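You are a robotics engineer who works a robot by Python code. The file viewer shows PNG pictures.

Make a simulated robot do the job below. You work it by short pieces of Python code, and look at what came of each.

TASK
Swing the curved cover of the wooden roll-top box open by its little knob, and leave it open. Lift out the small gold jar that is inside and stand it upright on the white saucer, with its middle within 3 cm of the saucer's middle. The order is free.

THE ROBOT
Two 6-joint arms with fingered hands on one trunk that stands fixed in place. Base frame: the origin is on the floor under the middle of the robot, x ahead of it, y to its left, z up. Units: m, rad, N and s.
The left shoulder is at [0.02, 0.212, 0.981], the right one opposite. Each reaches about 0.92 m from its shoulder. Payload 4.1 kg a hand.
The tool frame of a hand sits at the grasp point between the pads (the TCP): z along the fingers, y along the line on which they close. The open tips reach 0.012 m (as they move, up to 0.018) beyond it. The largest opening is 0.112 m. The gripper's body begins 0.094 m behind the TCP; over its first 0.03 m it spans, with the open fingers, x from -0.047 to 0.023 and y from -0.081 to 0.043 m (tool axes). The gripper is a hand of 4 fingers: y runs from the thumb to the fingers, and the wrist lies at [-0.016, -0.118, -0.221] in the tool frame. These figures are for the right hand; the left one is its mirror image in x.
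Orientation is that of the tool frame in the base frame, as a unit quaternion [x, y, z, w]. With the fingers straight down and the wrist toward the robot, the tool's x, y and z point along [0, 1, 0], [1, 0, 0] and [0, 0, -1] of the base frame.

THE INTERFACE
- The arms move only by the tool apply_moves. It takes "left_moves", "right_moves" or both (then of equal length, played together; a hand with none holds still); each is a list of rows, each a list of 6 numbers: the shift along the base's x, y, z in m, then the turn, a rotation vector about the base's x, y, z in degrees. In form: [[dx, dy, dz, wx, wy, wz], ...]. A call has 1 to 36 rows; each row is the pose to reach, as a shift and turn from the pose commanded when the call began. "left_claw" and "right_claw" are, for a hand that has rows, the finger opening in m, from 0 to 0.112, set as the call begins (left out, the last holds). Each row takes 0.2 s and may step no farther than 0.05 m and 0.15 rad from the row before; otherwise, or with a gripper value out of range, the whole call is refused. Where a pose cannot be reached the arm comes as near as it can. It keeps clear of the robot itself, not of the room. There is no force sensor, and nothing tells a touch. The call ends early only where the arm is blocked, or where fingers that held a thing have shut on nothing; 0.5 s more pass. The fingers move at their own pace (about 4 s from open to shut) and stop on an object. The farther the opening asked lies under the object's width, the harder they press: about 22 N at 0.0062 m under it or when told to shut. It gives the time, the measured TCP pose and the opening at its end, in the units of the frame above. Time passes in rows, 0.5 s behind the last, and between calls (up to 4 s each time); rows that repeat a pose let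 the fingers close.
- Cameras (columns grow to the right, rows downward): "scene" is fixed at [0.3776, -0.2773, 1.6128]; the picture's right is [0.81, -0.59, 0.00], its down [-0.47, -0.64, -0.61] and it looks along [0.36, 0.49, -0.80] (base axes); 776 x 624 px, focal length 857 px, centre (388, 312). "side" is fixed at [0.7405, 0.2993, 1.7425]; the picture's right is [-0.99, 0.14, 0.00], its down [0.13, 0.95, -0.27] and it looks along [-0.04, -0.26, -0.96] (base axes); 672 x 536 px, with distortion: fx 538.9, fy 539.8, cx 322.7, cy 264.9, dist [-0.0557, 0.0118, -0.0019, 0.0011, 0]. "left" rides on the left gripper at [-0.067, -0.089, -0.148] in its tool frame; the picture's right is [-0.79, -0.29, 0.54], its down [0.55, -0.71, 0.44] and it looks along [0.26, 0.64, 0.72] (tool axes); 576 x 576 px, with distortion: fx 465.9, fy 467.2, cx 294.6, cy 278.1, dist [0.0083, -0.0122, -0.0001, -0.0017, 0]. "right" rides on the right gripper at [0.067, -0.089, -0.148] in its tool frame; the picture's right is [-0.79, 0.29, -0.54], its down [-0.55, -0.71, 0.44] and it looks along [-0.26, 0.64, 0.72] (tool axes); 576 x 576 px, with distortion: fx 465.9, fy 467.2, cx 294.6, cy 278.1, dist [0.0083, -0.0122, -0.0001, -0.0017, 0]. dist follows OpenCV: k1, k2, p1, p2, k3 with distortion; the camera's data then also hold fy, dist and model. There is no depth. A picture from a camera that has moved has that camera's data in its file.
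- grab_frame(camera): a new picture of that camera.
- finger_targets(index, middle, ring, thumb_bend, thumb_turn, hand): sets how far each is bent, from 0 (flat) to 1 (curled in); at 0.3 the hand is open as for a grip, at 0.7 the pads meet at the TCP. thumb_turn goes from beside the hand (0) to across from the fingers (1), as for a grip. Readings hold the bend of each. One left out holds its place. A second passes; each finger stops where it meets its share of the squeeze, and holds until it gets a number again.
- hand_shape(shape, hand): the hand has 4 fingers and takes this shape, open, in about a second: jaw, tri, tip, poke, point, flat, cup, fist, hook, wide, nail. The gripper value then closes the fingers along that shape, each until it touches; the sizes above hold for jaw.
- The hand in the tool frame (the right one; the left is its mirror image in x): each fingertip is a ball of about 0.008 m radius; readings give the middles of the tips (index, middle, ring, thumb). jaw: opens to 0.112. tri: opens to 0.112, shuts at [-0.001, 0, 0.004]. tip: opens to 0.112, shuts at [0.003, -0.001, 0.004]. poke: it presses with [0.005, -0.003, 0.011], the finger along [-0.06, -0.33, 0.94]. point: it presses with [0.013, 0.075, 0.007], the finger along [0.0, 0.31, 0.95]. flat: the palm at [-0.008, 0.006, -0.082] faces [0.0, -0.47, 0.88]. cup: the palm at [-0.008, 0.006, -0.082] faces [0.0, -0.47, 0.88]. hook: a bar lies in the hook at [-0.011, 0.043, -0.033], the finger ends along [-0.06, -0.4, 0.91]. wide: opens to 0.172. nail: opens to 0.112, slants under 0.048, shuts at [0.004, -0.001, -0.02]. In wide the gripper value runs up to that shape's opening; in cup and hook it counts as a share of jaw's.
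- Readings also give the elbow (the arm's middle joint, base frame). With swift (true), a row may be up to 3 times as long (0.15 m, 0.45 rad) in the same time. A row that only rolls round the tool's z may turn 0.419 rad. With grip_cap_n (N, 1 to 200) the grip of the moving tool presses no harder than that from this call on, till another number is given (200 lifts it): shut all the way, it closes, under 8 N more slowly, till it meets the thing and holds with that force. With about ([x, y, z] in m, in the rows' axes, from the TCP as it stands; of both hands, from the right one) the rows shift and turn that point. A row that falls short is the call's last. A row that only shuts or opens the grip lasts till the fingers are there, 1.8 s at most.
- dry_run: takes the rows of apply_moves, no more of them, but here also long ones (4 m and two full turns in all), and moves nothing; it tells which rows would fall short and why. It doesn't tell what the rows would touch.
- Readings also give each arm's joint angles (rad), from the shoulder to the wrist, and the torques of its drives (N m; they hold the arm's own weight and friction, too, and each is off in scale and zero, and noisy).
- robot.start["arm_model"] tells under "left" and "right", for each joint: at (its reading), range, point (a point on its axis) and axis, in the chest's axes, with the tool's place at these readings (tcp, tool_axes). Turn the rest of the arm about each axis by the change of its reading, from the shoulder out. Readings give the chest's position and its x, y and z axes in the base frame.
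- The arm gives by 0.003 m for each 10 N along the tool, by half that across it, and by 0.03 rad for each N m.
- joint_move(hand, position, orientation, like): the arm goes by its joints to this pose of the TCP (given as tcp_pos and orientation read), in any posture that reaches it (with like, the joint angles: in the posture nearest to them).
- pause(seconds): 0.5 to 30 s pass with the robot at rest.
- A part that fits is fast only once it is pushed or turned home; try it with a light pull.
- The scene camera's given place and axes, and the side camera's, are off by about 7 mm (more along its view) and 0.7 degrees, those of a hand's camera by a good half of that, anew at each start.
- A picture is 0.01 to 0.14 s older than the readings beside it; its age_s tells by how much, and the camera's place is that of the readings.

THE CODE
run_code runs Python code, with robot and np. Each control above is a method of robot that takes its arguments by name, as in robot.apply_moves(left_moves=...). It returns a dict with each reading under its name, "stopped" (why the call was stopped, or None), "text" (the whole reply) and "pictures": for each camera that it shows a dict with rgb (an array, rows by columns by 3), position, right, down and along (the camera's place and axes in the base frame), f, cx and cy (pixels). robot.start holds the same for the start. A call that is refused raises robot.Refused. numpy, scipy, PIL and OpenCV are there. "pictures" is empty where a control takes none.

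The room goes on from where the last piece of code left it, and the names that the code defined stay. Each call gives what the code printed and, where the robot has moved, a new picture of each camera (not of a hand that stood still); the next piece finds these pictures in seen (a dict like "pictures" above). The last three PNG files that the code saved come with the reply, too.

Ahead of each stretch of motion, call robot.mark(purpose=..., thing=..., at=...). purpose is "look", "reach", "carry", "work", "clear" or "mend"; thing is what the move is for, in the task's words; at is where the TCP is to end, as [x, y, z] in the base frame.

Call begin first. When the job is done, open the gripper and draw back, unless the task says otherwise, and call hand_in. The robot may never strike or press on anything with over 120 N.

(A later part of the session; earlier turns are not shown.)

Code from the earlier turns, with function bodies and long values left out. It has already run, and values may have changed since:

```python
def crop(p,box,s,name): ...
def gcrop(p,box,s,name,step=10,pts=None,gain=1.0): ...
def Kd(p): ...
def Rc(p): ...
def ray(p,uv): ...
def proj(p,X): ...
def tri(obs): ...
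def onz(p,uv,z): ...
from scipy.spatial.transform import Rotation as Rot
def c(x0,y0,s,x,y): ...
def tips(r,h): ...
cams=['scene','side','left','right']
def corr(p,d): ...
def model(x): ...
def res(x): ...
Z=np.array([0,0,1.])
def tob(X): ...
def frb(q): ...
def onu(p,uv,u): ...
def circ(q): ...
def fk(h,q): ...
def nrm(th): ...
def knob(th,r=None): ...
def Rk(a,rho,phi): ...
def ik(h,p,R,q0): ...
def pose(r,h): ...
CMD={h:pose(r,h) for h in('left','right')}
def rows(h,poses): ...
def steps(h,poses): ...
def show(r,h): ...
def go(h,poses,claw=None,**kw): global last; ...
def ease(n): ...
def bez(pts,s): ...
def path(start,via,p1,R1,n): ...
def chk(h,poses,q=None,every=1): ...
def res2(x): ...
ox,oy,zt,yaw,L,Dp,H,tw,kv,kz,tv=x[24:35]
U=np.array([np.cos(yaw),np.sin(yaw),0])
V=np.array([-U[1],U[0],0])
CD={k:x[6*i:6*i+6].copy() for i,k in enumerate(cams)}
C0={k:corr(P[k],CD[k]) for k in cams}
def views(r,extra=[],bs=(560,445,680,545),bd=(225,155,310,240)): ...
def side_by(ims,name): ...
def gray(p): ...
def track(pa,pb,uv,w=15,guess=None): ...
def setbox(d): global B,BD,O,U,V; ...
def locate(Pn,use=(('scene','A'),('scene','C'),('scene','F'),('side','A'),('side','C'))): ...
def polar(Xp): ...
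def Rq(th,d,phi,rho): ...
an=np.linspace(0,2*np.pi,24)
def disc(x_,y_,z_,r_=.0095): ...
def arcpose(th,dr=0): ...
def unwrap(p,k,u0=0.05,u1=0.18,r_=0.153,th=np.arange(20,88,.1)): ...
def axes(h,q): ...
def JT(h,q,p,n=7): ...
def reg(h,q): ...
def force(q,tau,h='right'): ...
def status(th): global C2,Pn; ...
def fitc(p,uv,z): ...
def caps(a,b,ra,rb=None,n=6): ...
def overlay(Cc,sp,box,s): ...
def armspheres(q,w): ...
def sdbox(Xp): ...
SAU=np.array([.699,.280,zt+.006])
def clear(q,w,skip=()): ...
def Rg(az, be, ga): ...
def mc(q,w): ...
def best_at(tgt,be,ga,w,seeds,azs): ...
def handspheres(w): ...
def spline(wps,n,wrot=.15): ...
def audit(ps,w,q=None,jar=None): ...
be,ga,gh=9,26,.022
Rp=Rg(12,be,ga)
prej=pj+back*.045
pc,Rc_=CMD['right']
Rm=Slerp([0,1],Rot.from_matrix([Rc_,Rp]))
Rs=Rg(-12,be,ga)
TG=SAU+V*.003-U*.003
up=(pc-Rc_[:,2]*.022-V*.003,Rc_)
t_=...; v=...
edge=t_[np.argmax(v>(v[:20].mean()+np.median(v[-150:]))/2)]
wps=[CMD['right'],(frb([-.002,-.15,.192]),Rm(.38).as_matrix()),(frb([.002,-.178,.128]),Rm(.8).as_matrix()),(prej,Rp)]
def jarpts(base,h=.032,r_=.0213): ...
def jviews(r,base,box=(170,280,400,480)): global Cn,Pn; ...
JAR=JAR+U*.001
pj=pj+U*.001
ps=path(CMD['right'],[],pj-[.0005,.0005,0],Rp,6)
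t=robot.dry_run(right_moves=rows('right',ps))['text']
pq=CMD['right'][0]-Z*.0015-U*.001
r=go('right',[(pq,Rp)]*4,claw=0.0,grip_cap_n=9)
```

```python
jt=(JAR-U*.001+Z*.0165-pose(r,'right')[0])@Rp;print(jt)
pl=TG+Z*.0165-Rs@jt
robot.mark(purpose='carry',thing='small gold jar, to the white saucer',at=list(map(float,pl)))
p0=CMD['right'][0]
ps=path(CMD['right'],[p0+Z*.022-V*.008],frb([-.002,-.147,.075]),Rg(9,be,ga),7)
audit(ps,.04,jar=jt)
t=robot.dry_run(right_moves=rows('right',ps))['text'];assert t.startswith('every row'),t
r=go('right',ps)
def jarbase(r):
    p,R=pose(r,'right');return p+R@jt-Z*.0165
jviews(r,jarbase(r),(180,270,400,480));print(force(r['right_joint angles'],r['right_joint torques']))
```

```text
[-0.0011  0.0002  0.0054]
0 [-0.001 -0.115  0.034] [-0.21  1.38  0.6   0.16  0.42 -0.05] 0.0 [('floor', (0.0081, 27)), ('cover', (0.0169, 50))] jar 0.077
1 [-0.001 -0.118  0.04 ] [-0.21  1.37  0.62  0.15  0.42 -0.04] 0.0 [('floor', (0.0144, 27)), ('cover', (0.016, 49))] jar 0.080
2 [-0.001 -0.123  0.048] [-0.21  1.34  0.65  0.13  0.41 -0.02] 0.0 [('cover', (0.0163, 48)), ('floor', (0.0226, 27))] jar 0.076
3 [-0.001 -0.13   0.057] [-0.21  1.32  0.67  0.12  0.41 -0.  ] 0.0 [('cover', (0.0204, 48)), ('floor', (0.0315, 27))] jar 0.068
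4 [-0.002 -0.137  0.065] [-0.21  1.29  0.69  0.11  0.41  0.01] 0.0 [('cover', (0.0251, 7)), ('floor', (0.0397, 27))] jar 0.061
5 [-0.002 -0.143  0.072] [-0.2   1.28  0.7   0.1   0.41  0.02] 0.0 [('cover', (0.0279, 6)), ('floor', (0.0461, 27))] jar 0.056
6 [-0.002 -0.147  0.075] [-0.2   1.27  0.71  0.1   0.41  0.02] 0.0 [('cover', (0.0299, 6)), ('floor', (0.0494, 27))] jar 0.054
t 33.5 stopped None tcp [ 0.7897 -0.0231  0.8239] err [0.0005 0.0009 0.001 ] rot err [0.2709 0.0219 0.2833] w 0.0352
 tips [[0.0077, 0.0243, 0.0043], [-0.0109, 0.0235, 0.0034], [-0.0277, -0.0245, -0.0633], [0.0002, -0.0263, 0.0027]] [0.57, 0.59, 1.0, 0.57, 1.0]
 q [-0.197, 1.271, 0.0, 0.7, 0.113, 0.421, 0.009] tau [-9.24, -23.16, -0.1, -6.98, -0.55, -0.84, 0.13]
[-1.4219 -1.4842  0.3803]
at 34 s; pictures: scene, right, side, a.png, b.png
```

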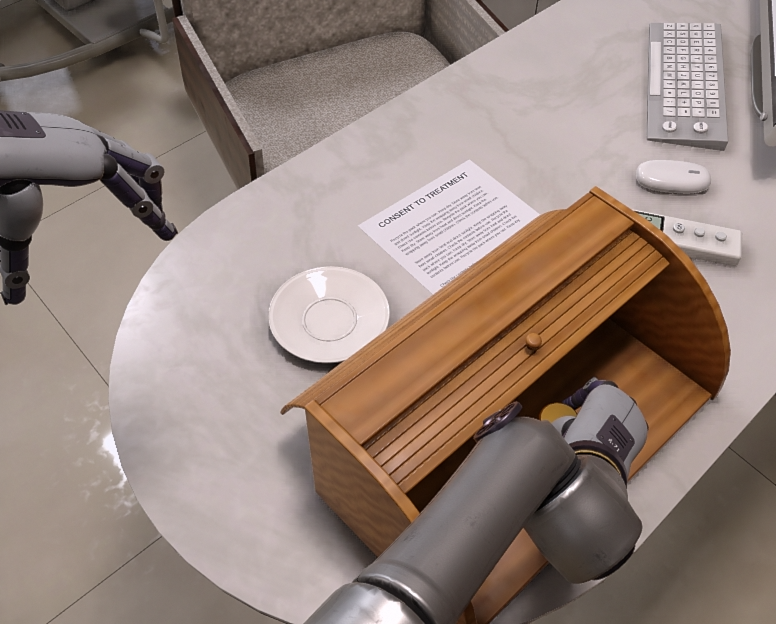

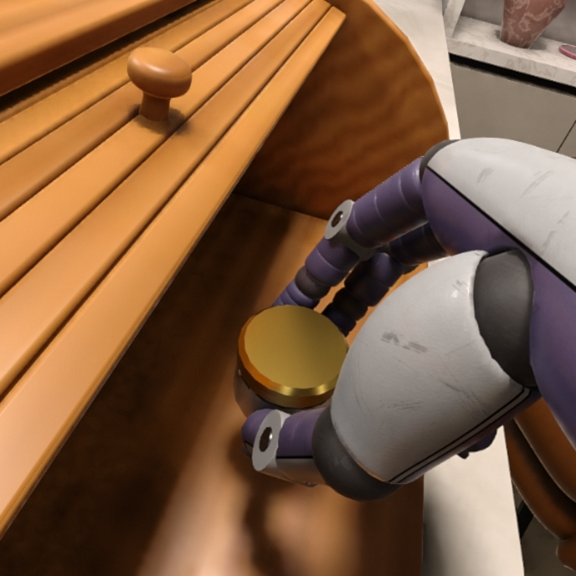

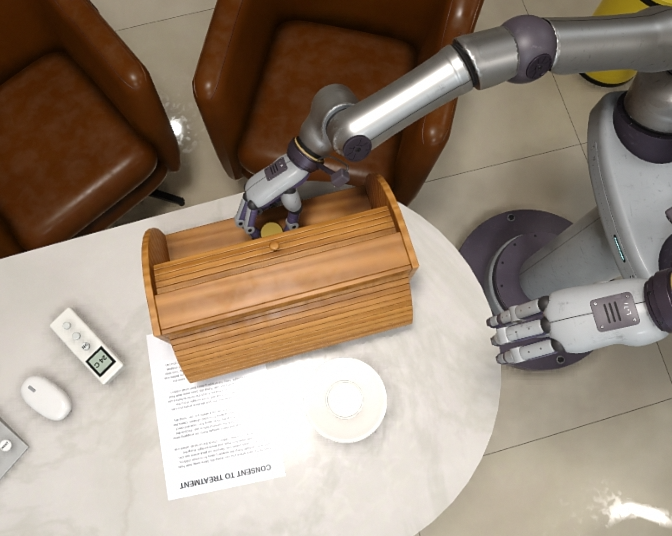

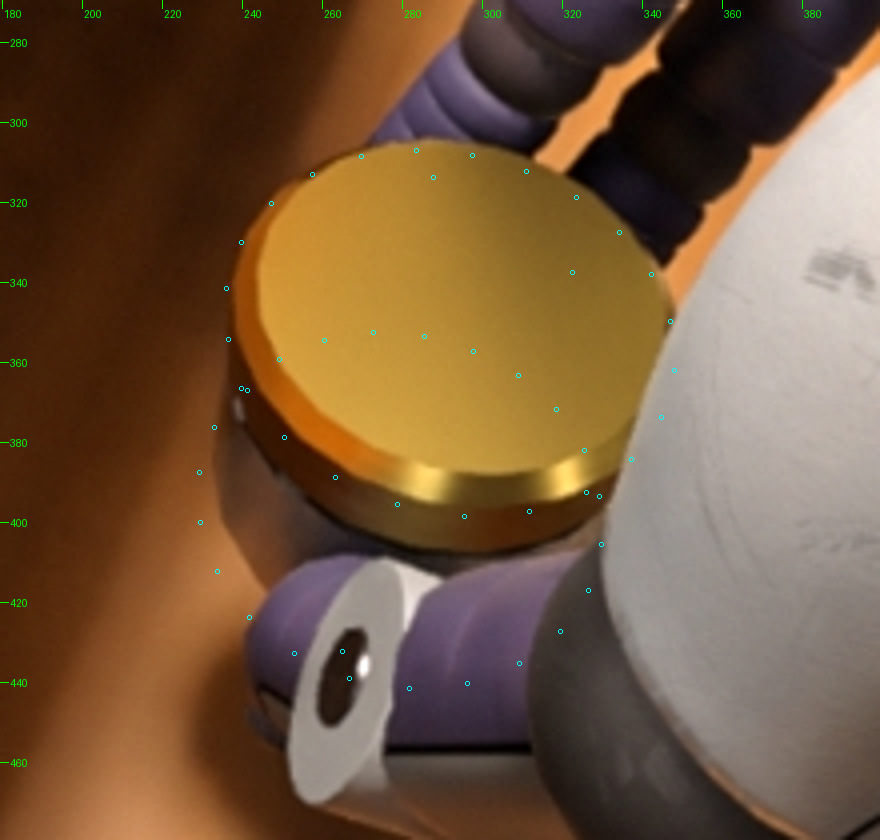

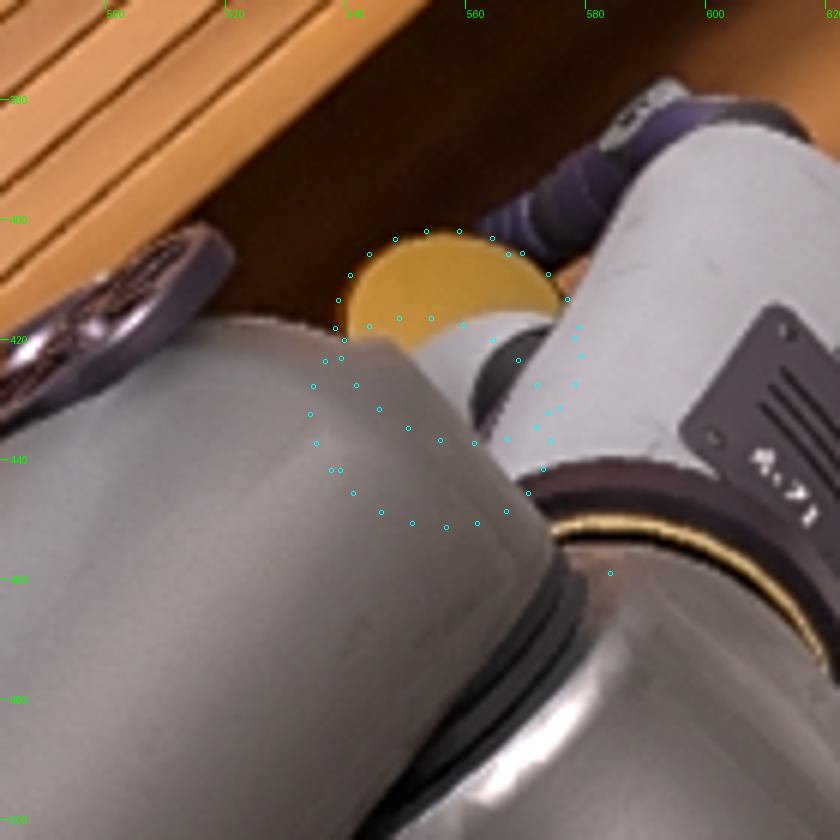

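```python
wp2=[CMD['right'],(frb([-.003,-.180,.14]),Rg(1,be,ga)),(frb([-.015,-.158,.218]),Rg(-5,be,ga)),(frb([-.04,-.03,.245]),Rg(-6,be,ga)),(frb([-.07,.10,.205]),Rg(-6,be,ga)),(frb([-.064,.163,.11]),Rg(-9,be,ga)),(pl+Z*.03-U*.001,Rs)]
N=25;ps2=spline(wp2,N);print(steps('right',ps2))
def leftspheres(p,R):
    hs=handspheres(.112).copy();hs=np.vstack([hs,caps([-.034,.064,0],[-.034,.06,-.045],.009,.013,4)]);hs[:,0]*=-1
    return np.c_[p+hs[:,:3]@R.T,hs[:,3]]
qs=[];q=r['right_joint angles']
for p,R in ps2+[(pl,Rs)]:q,e=ik('right',p,R,q);qs.append(q)
def gap(q,lp):
    a=armspheres(q,.04);b=leftspheres(*lp);return (np.linalg.norm(a[:,None,:3]-b[None,:,:3],axis=2)-a[:,None,3]-b[None,:,3]).min()
print(np.round([gap(q,CMD['left']) for q in qs],3))
lp0,lR=CMD['left'];lp1=lp0+[-.05,.15,0];lR1=Rot.from_euler('z',15,degrees=True).as_matrix()@lR
pls=path(CMD['left'],[],lp1,lR1,12);pls+=[pls[-1]]*(N-12)
print(np.round([gap(q,lp) for q,lp in zip(qs,pls+[pls[-1]])],3))
audit(ps2+[(pl,Rs)],.04,jar=jt)
print(robot.dry_run(right_moves=rows('right',ps2+[(pl,Rs)]),left_moves=rows('left',pls+[pls[-1]]))['text'])
```

```text
(np.float64(0.036002763103677046), 0.035434871604188324)
[ 0.296  0.296  0.294  0.292  0.288  0.281  0.269  0.253  0.233  0.209
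  0.18   0.147  0.114  0.083  0.056  0.036  0.026  0.01  -0.005 -0.01
 -0.001  0.013  0.026  0.038  0.048  0.078]
[0.301 0.307 0.315 0.325 0.336 0.345 0.352 0.354 0.351 0.339 0.322 0.3
 0.275 0.242 0.21  0.182 0.16  0.143 0.131 0.126 0.127 0.133 0.14  0.147
 0.154 0.173]
0 [-0.002 -0.153  0.084] [-0.2   1.24  0.74  0.06  0.4   0.07] 0.0 [('cover', (0.0322, 4)), ('floor', (0.0585, 27))] jar 0.048
1 [-0.002 -0.161  0.095] [-0.2   1.21  0.78  0.01  0.38  0.13] 0.0 [('cover', (0.0366, 3)), ('knob', (0.0695, 6))] jar 0.042
2 [-0.002 -0.169  0.109] [-0.2   1.18  0.82 -0.05  0.36  0.22] 0.0 [('cover', (0.0409, 2)), ('knob', (0.0735, 3))] jar 0.037
3 [-0.002 -0.176  0.126] [-0.21  1.14  0.87 -0.14  0.35  0.33] 0.0 [('cover', (0.0435, 0)), ('knob', (0.0752, 1))] jar 0.033
4 [-0.003 -0.181  0.146] [-0.22  1.1   0.92 -0.25  0.33  0.46] 0.0 [('cover', (0.0435, 27)), ('knob', (0.0732, 0))] jar 0.030
5 [-0.006 -0.18   0.169] [-0.24  1.05  0.98 -0.38  0.32  0.62] 0.0 [('cover', (0.0422, 27)), ('knob', (0.0691, 27))] jar 0.031
6 [-0.01  -0.174  0.193] [-0.26  1.01  1.03 -0.52  0.33  0.79] 0.0 [('cover', (0.0458, 27)), ('knob', (0.0639, 27))] jar 0.034
7 [-0.014 -0.161  0.215] [-0.3   0.97  1.07 -0.65  0.34  0.95] 0.0 [('cover', (0.0531, 27)), ('knob', (0.0606, 27))] jar 0.040
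8 [-0.019 -0.139  0.231] [-0.34  0.95  1.11 -0.76  0.36  1.1 ] 0.0 [('knob', (0.0585, 27)), ('cover', (0.06, 27))] jar 0.035
9 [-0.024 -0.111  0.241] [-0.38  0.95  1.14 -0.86  0.38  1.23] 0.0 [('knob', (0.0533, 9)), ('top', (0.0599, 27))] jar 0.031
10 [-0.03  -0.078  0.246] [-0.43  0.95  1.16 -0.96  0.39  1.36] 0.0 [('knob', (0.0489, 9)), ('top', (0.0529, 27))] jar 0.037
11 [-0.037 -0.042  0.246] [-0.48  0.97  1.17 -1.04  0.41  1.48] 0.0 [('top', (0.0529, 27)), ('back', (0.057, 27))] jar 0.036
12 [-0.045 -0.008  0.243] [-0.52  0.99  1.18 -1.12  0.43  1.58] 0.0 [('top', (0.0503, 27)), ('back', (0.0503, 27))] jar 0.034
13 [-0.054  0.025  0.238] [-0.56  1.01  1.19 -1.18  0.44  1.68] 0.0 [('top', (0.0485, 9)), ('back', (0.0485, 9))] jar 0.035
14 [-0.062  0.056  0.229] [-0.6   1.04  1.19 -1.24  0.46  1.77] 0.0 [('top', (0.0534, 9)), ('back', (0.0534, 9))] jar 0.047
15 [-0.068  0.083  0.216] [-0.63  1.08  1.18 -1.29  0.48  1.85] 0.0 [('top', (0.0582, 21)), ('back', (0.0582, 21))] jar 0.064
16 [-0.071  0.107  0.199] [-0.66  1.13  1.16 -1.34  0.49  1.92] 0.0 [('top', (0.0581, 21)), ('back', (0.0581, 21))] jar 0.069
17 [-0.071  0.127  0.178] [-0.67  1.19  1.12 -1.37  0.5   1.98] 0.0 [('top', (0.0644, 21)), ('back', (0.0644, 21))] jar 0.069
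18 [-0.069  0.143  0.155] [-0.68  1.26  1.07 -1.4   0.52  2.03] 0.0 [('cover', (0.0601, 21)), ('top', (0.0666, 36))] jar 0.068
19 [-0.067  0.155  0.133] [-0.69  1.32  1.01 -1.42  0.53  2.06] 0.0 [('cover', (0.0525, 21)), ('top', (0.0682, 36))] jar 0.067
20 [-0.064  0.162  0.112] [-0.69  1.38  0.96 -1.43  0.54  2.08] 0.0 [('cover', (0.0452, 21)), ('top', (0.0727, 36))] jar 0.065
21 [-0.062  0.166  0.095] [-0.69  1.43  0.92 -1.44  0.55  2.1 ] 0.0 [('cover', (0.0384, 21)), ('saucer', (0.0699, 27))] jar 0.062
22 [-0.06   0.168  0.08 ] [-0.69  1.47  0.89 -1.44  0.56  2.11] 0.0 [('cover', (0.0323, 21)), ('saucer', (0.0555, 27))] jar 0.061
23 [-0.058  0.168  0.068] [-0.68  1.5   0.85 -1.45  0.57  2.13] 0.0 [('cover', (0.0272, 21)), ('saucer', (0.0436, 27))] jar 0.061
24 [-0.057  0.168  0.058] [-0.68  1.53  0.83 -1.45  0.58  2.13] 0.0 [('cover', (0.0233, 21)), ('saucer', (0.0341, 27))] jar 0.062
25 [-0.056  0.168  0.028] [-0.66  1.58  0.8  -1.51  0.56  2.19] 0.0 [('saucer', (0.0042, 27)), ('cover', (0.0089, 36))] jar 0.071
every row is in reach
left fingertips at the last pose, as now bent (base frame): [[0.465, 0.386, 1.081], [0.459, 0.409, 1.081], [0.452, 0.431, 1.085], [0.34, 0.362, 1.083]]
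right fingertips at the last pose, as now bent (base frame): [[0.721, 0.283, 0.78], [0.717, 0.267, 0.772], [0.651, 0.239, 0.817], [0.67, 0.29, 0.77]]
at 34 s; pictures: scene, side
```

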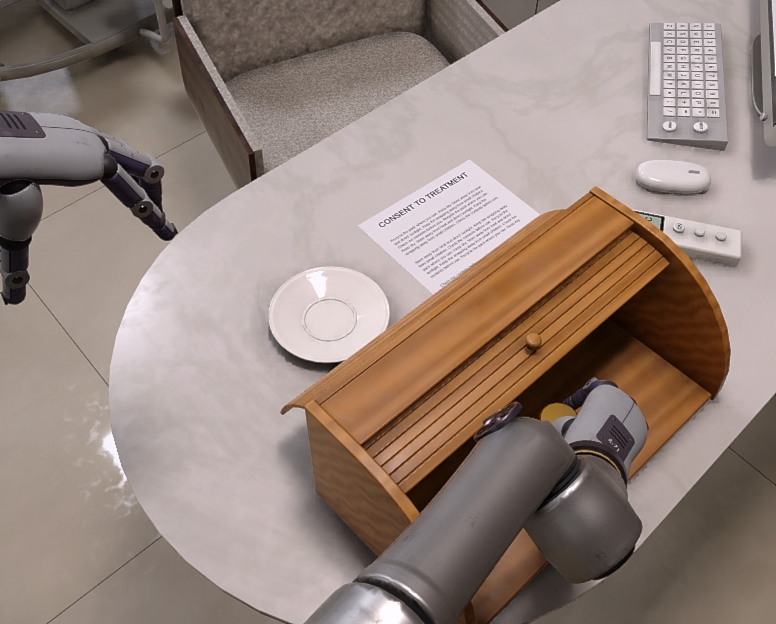

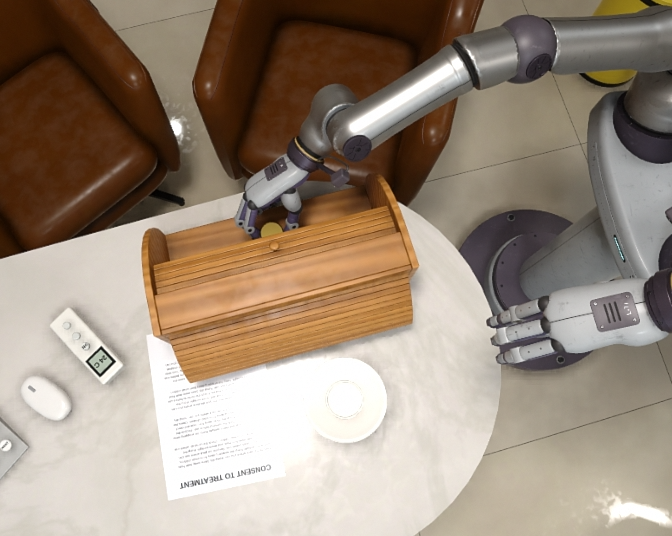

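```python
r=robot.apply_moves(right_moves=rows('right',ps2),left_moves=rows('left',pls));last=r
CMD['right']=ps2[-1];CMD['left']=pls[-1];show(r,'right');show(r,'left')
if r['stopped']:print(r['text'])
jviews(r,jarbase(r),(130,260,400,520));print(force(r['right_joint angles'],r['right_joint torques']))
well=SAU+np.c_[.032*np.cos(an),.032*np.sin(an),0*an]
gcrop(Cn['right'],(100,260,400,560),3.5,'a.png',20,pts=proj(Cn['right'],np.vstack([well,jarpts(jarbase(r))])))
gcrop(Cn['side'],(290,300,450,460),6,'c.png',20,pts=proj(Cn['side'],np.vstack([well,jarpts(jarbase(r)),tips(r,'right')])))
```

```text
t 38.9 stopped None tcp [0.694  0.2812 0.8066] err [ 0.0006 -0.0001  0.001 ] rot err [ 0.1852  0.0746 -0.1805] w 0.0352
 tips [[0.0077, 0.0243, 0.0043], [-0.0109, 0.0235, 0.0034], [-0.0277, -0.0245, -0.0633], [0.0002, -0.0263, 0.0027]] [0.57, 0.59, 1.0, 0.57, 1.0]
 q [-0.681, 1.531, 0.0, 0.815, -1.435, 0.578, 2.117] tau [-8.16, -24.68, -0.33, -7.1, -1.14, 0.09, 0.22]
t 38.9 stopped None tcp [0.4002 0.3806 1.0829] err [-0.0003  0.0007 -0.0017] rot err [-0.0876  0.048  -0.2   ] w 0.1114
 tips [[-0.013, 0.0633, 0.0043], [0.0106, 0.0641, 0.004], [0.0349, 0.0644, 0.0001], [0.0007, -0.0643, 0.0017]] [0.3, 0.3, 0.3, 0.3, 0.97]
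 q [-0.059, -0.18, 0.0, 2.086, -0.784, 0.728, 0.696] tau [-1.98, -5.1, 0.08, -7.34, -1.17, -0.72, 0.06]
[ 1.2777  0.6692 -0.5501]
at 39 s; pictures: scene, right, left, side, b.png, a.png, c.png
```

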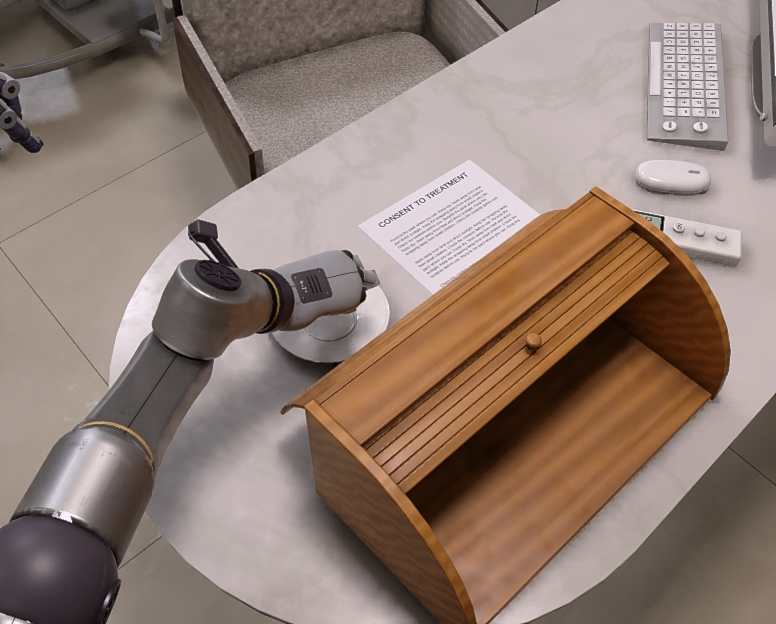

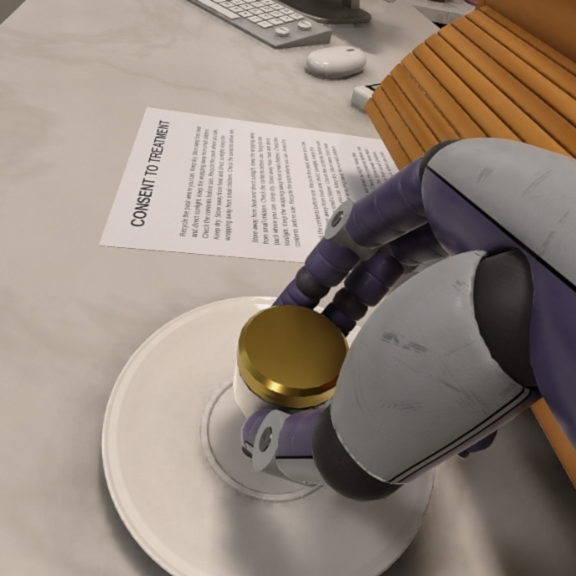

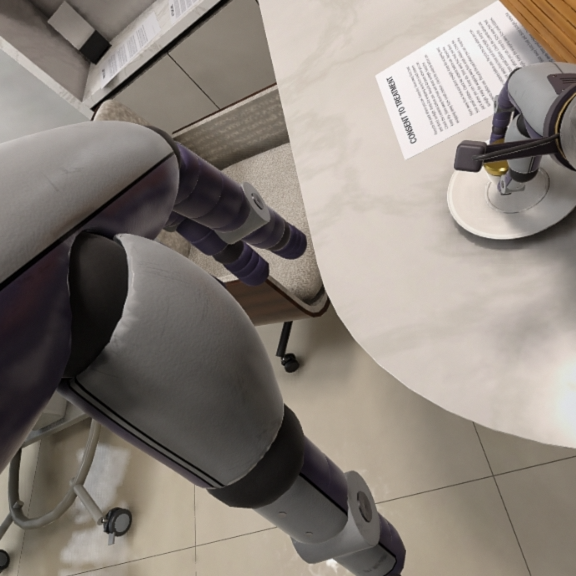

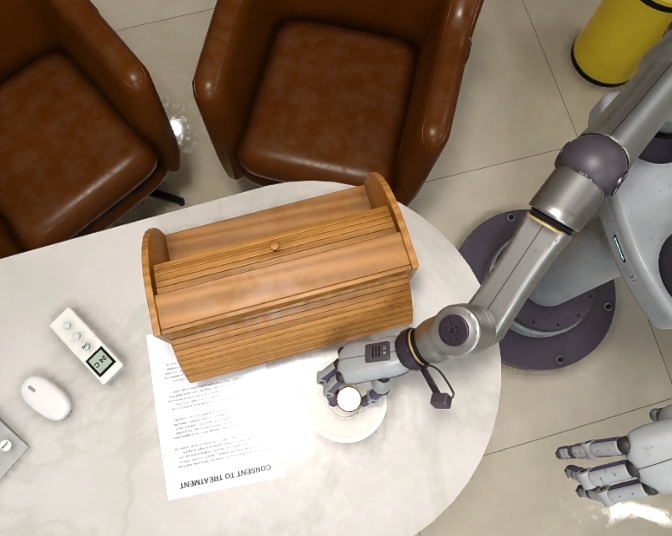

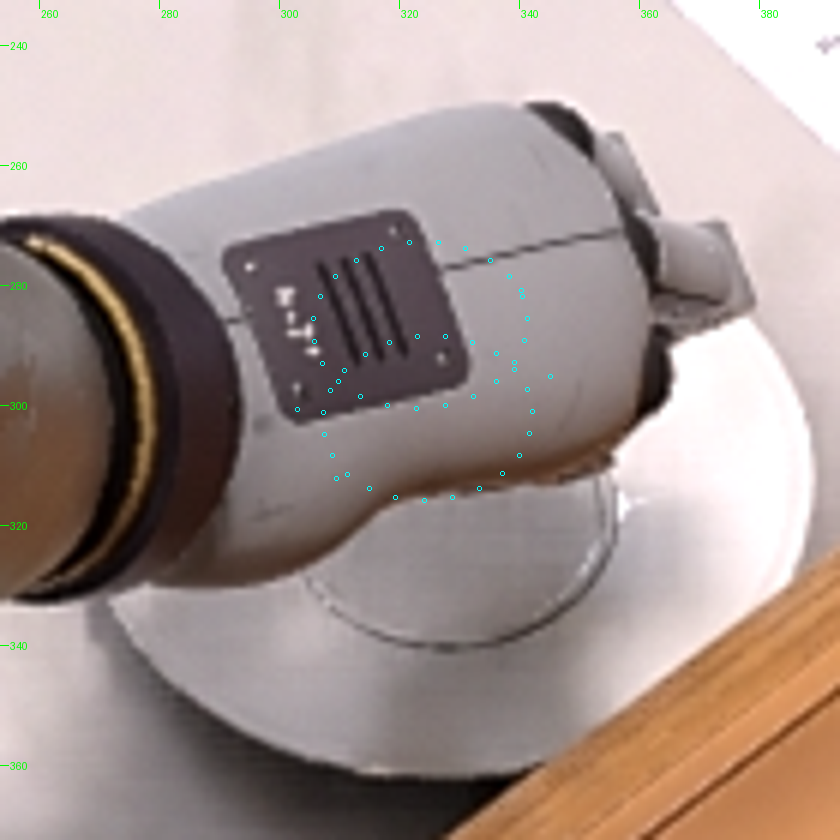

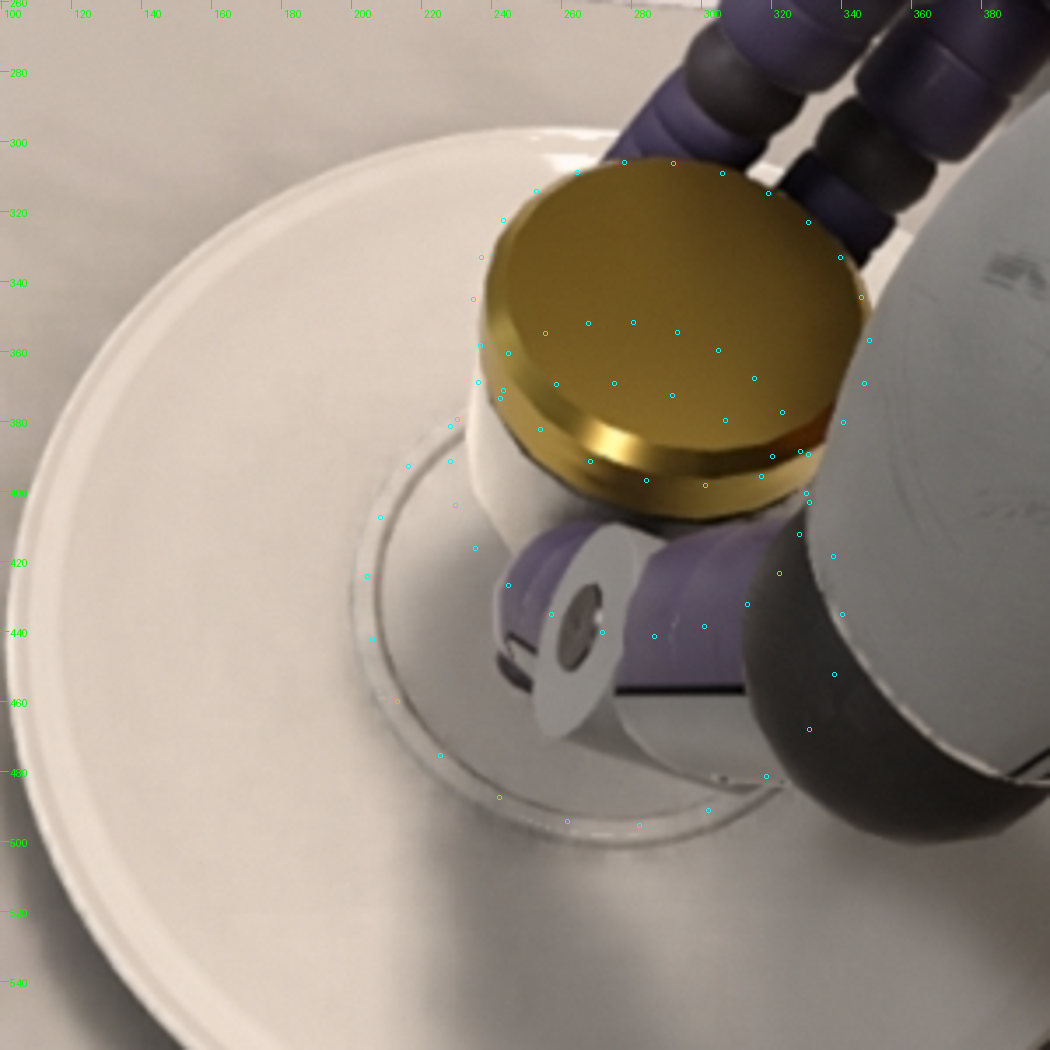

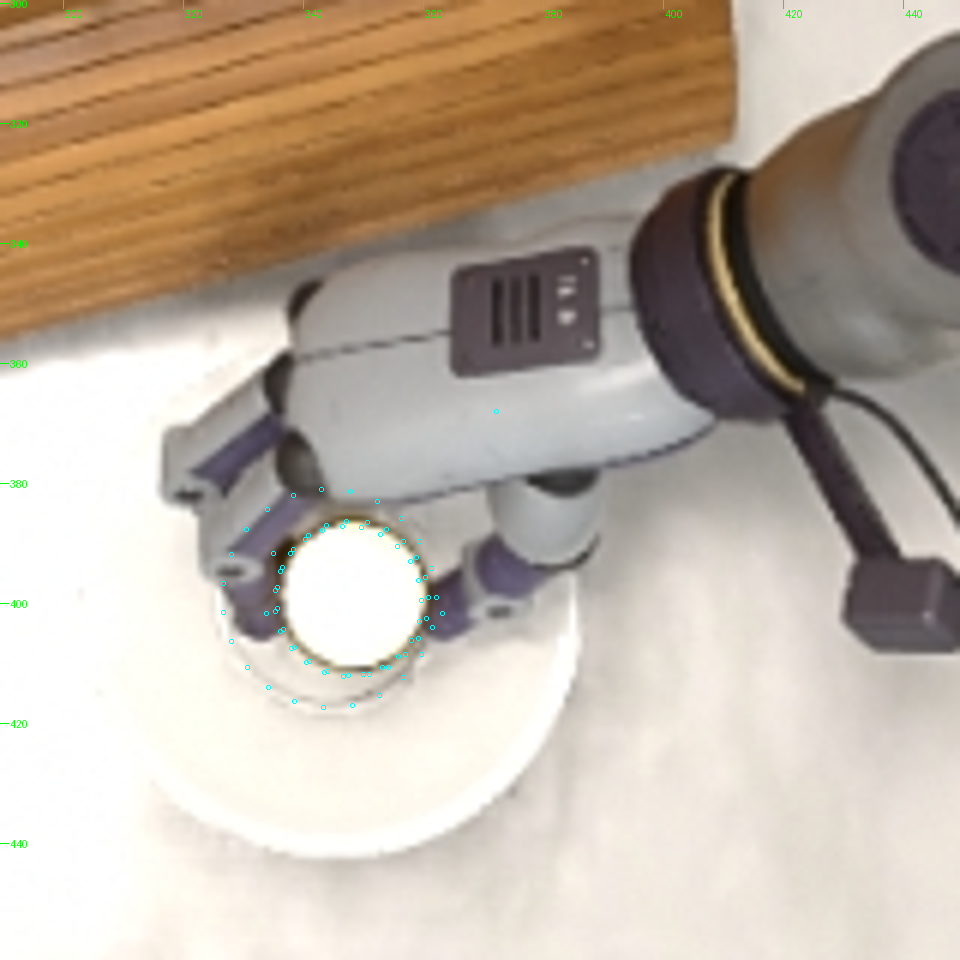

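```python
ring_r=[c(100,260,3.5,*a) for a in[(464,433),(405,497),(377,595),(402,697),(470,772),(560,813),(650,818),(740,792)]]
ring_d=[c(295,350,9,*a) for a in[(450,291),(292,448),(450,607),(604,490),(340,560),(560,560),(340,336)]]
for z_ in(.750,.753,.756):print(fitc(Cn['right'],ring_r,z_),fitc(C0['side'],ring_d,z_))
jb=jarbase(r);print(jb)
tgt=np.array([.698,.2825,.7522]);p1=CMD['right'][0]+tgt-jb
p0=CMD['right'][0]
ps=[(p0+np.r_[(p1-p0)[:2]*min(1,s*1.4),(p1-p0)[2]*s],Rs) for s in(.12,.32,.55,.75,.88,.96,1)]
audit(ps[-2:],.04)
t=robot.dry_run(right_moves=rows('right',ps))['text'];assert t.startswith('every row'),t
r_up=r;Pup=Pn
r=go('right',ps)
jviews(r,jarbase(r));print(jarbase(r),force(r['right_joint angles'],r['right_joint torques']))
side_by([gcrop(p['right'],(180,280,380,500),4,None,20) for p in(Pup,Pn)],'a.png')
gcrop(Cn['left'],(450,130,576,250),7,'b.png',20)
```

```text
(array([0.7004, 0.2793, 0.75  ]), np.float64(0.03126827641309989), np.float64(0.0003064935461731949)) (array([0.6987, 0.2801, 0.75  ]), np.float64(0.031248501774580984), np.float64(0.0006114734290949657))
(array([0.6987, 0.2797, 0.753 ]), np.float64(0.03080421146073905), np.float64(0.00030194475388421044)) (array([0.6988, 0.2802, 0.753 ]), np.float64(0.0311546257924877), np.float64(0.0006096364557350159))
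(array([0.697 , 0.2802, 0.756 ]), np.float64(0.030340146508341312), np.float64(0.0002973959615972452)) (array([0.699 , 0.2803, 0.756 ]), np.float64(0.031060749810349276), np.float64(0.0006077994825617085))
[0.6952 0.2823 0.7849]
0 [-0.054  0.168  0.026] [-0.66  1.59  0.78 -1.49  0.56  2.16] 0.0 [('saucer', (0.0029, 27)), ('cover', (0.0081, 36))] 
1 [-0.054  0.168  0.025] [-0.66  1.6   0.78 -1.49  0.56  2.17] 0.0 [('saucer', (0.0016, 27)), ('cover', (0.0075, 36))] 
t 40.7 stopped None tcp [0.6965 0.2801 0.7748] err [ 0.0003 -0.0014  0.0019] rot err [ 0.0035  0.0845 -0.1089] w 0.0348
 tips [[0.0077, 0.0243, 0.0043], [-0.0109, 0.0235, 0.0034], [-0.0277, -0.0245, -0.0633], [0.0002, -0.0263, 0.0027]] [0.57, 0.58, 1.0, 0.57, 1.0]
 q [-0.66, 1.597, 0.0, 0.768, -1.48, 0.56, 2.152] tau [-8.25, -24.19, -0.46, -7.2, -0.93, 0.09, 0.09]
[0.6977 0.2812 0.7531] [ 0.2955  0.3918 -0.7495]
at 41 s; pictures: scene, right, side, a.png, b.png
```

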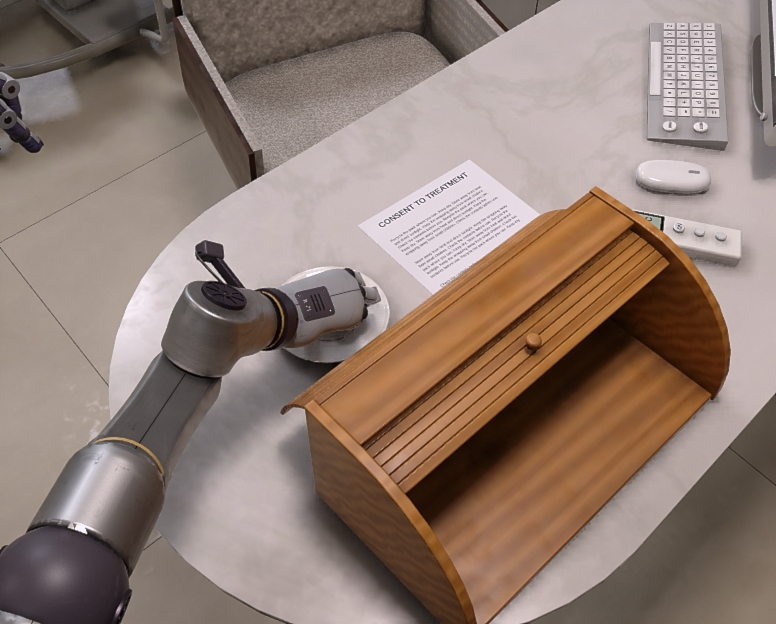

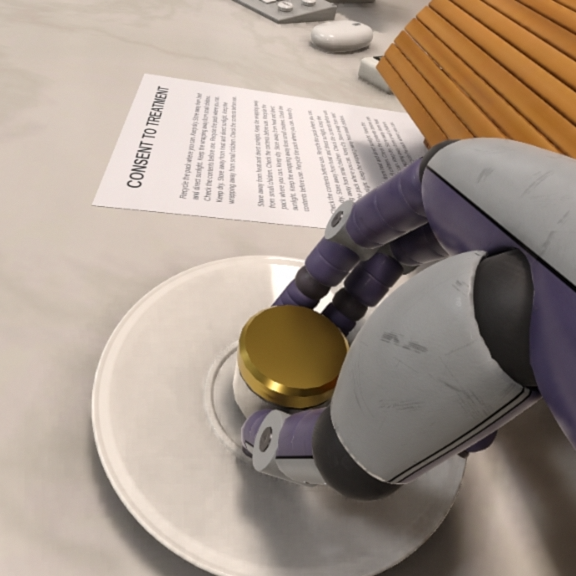

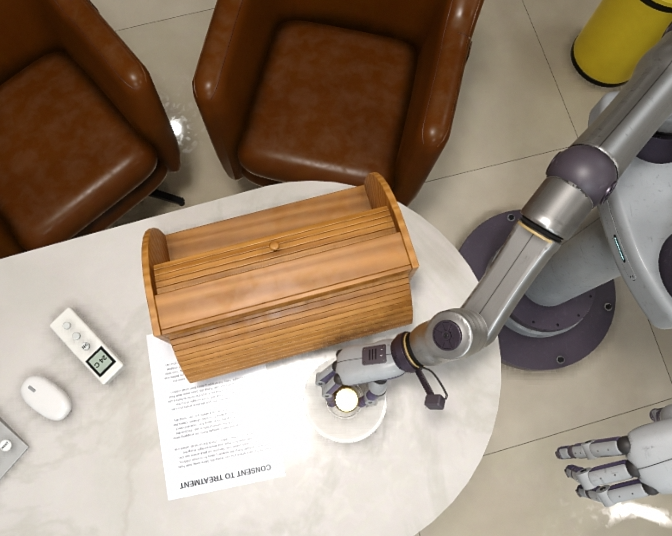

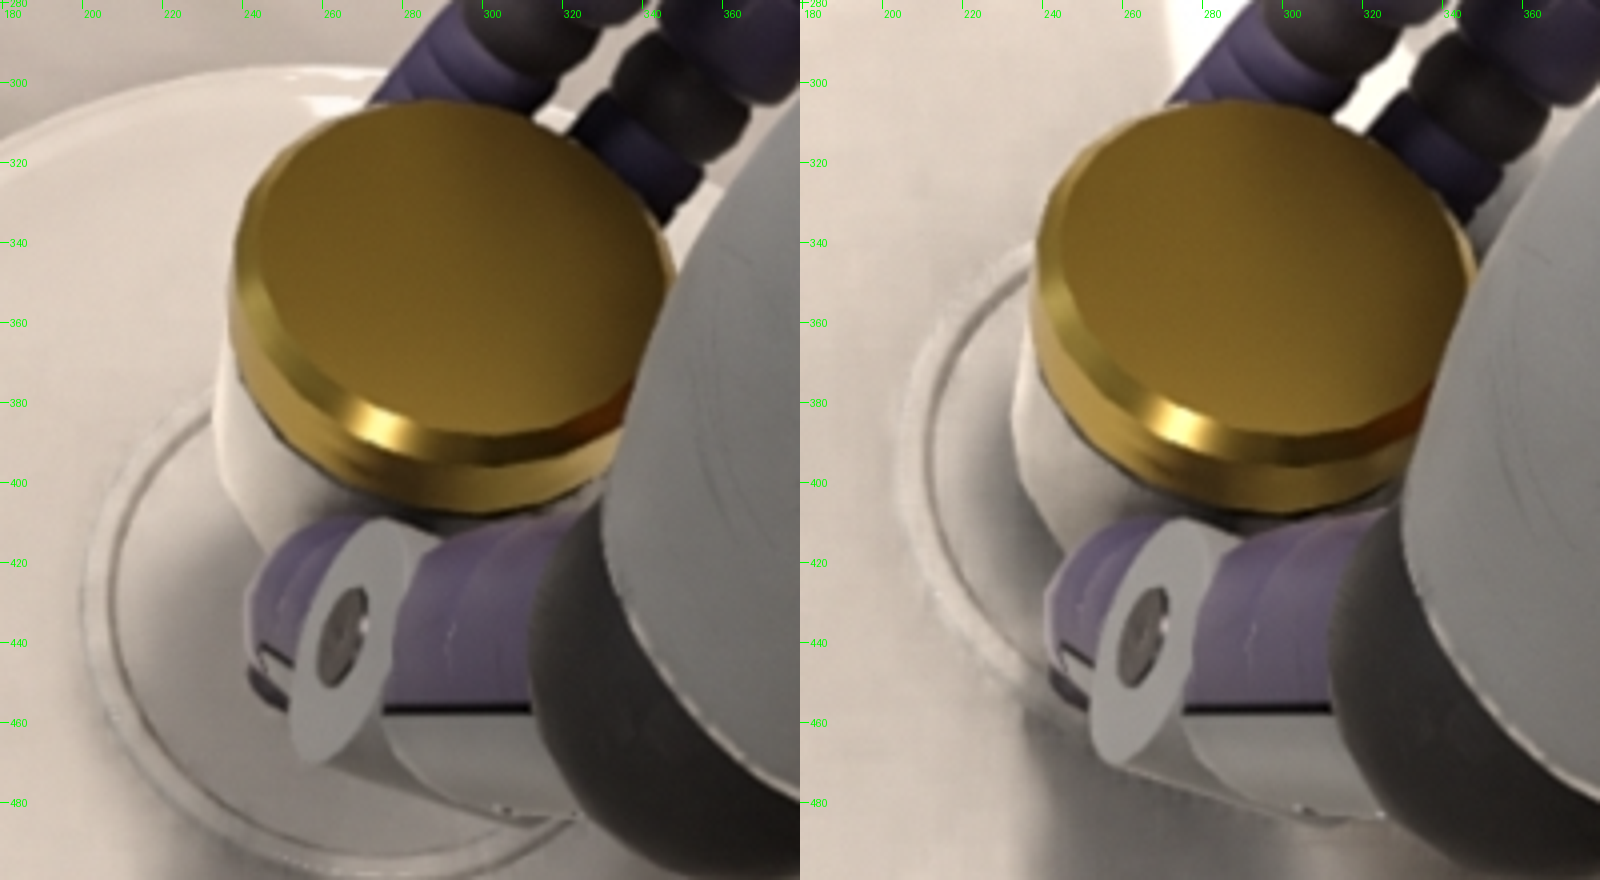

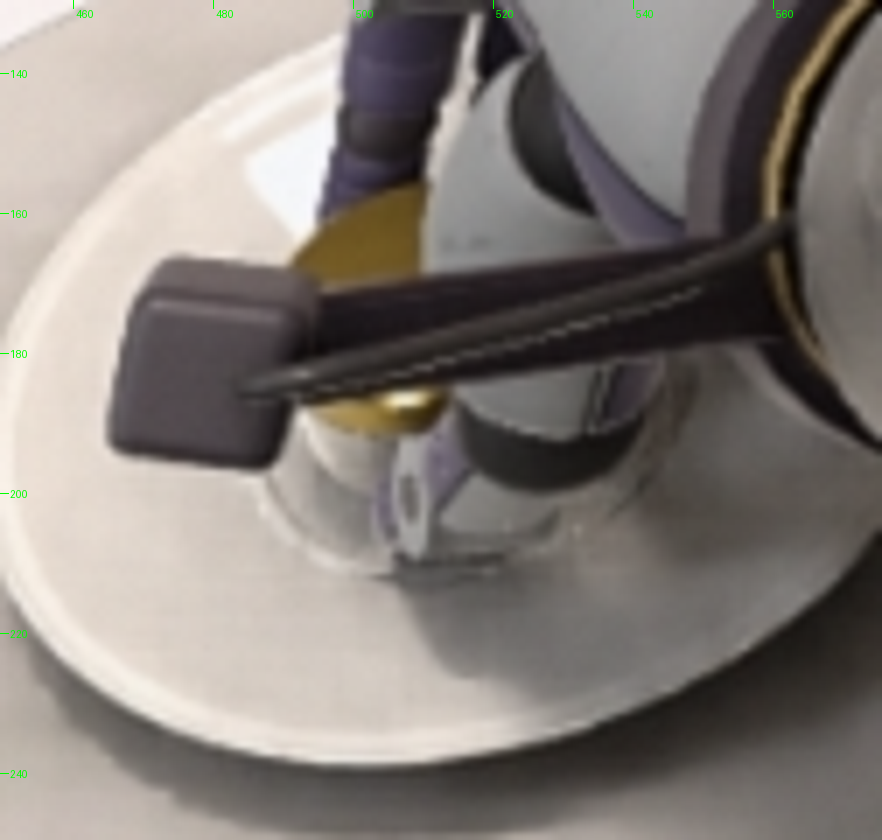

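```python
p1=CMD['right'][0]-Z*.0016
r=go('right',[(p1,Rs)]);print(jarbase(r),force(r['right_joint angles'],r['right_joint torques']))
pend=np.array([.625,.245,.94])
robot.mark(purpose='clear',thing='small gold jar on the saucer',at=list(map(float,pend)))
r=go('right',[(p1,Rs),(p1+Z*.001,Rs)],claw=0.054)
jviews(r,np.array([.698,.281,.752]));print(force(r['right_joint angles'],r['right_joint torques']),tips(r,'right')-[.698,.281,.752])
```

```text
t 41.2 stopped None tcp [0.6967 0.2804 0.7744] err [ 0.0005 -0.0011  0.0031] rot err [ 0.1852  0.0746 -0.1805] w 0.0348
 tips [[0.0077, 0.0243, 0.0043], [-0.0109, 0.0235, 0.0034], [-0.0277, -0.0245, -0.0633], [0.0002, -0.0263, 0.0027]] [0.57, 0.58, 1.0, 0.57, 1.0]
 q [-0.66, 1.599, 0.0, 0.766, -1.48, 0.56, 2.152] tau [-7.62, -23.04, -0.25, -6.45, -0.76, 0.14, 0.05]
[0.6979 0.2815 0.7527] [ 0.5852  0.4014 -2.5039]
t 43.0 stopped None tcp [0.6966 0.2805 0.7747] err [ 0.0004 -0.001   0.0024] rot err [ 0.0035  0.0845 -0.1089] w 0.0542
 tips [[0.009, 0.0359, 0.0031], [-0.011, 0.0351, 0.0044], [-0.0272, -0.0214, -0.0446], [0.0001, -0.0364, 0.0028]] [0.51, 0.5, 0.94, 0.51, 1.0]
 q [-0.661, 1.599, 0.0, 0.766, -1.478, 0.56, 2.152] tau [-7.84, -24.47, -0.21, -6.45, -0.86, 0.12, 0.06]
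[-0.9949 -0.2728 -0.8749] [[ 0.0352 -0.0012  0.0289]
 [ 0.031  -0.0181  0.0189]
 [-0.0377 -0.036   0.0474]
 [-0.0353  0.0107  0.0152]]
at 43 s; pictures: scene, right, side, a.png, b.png
```

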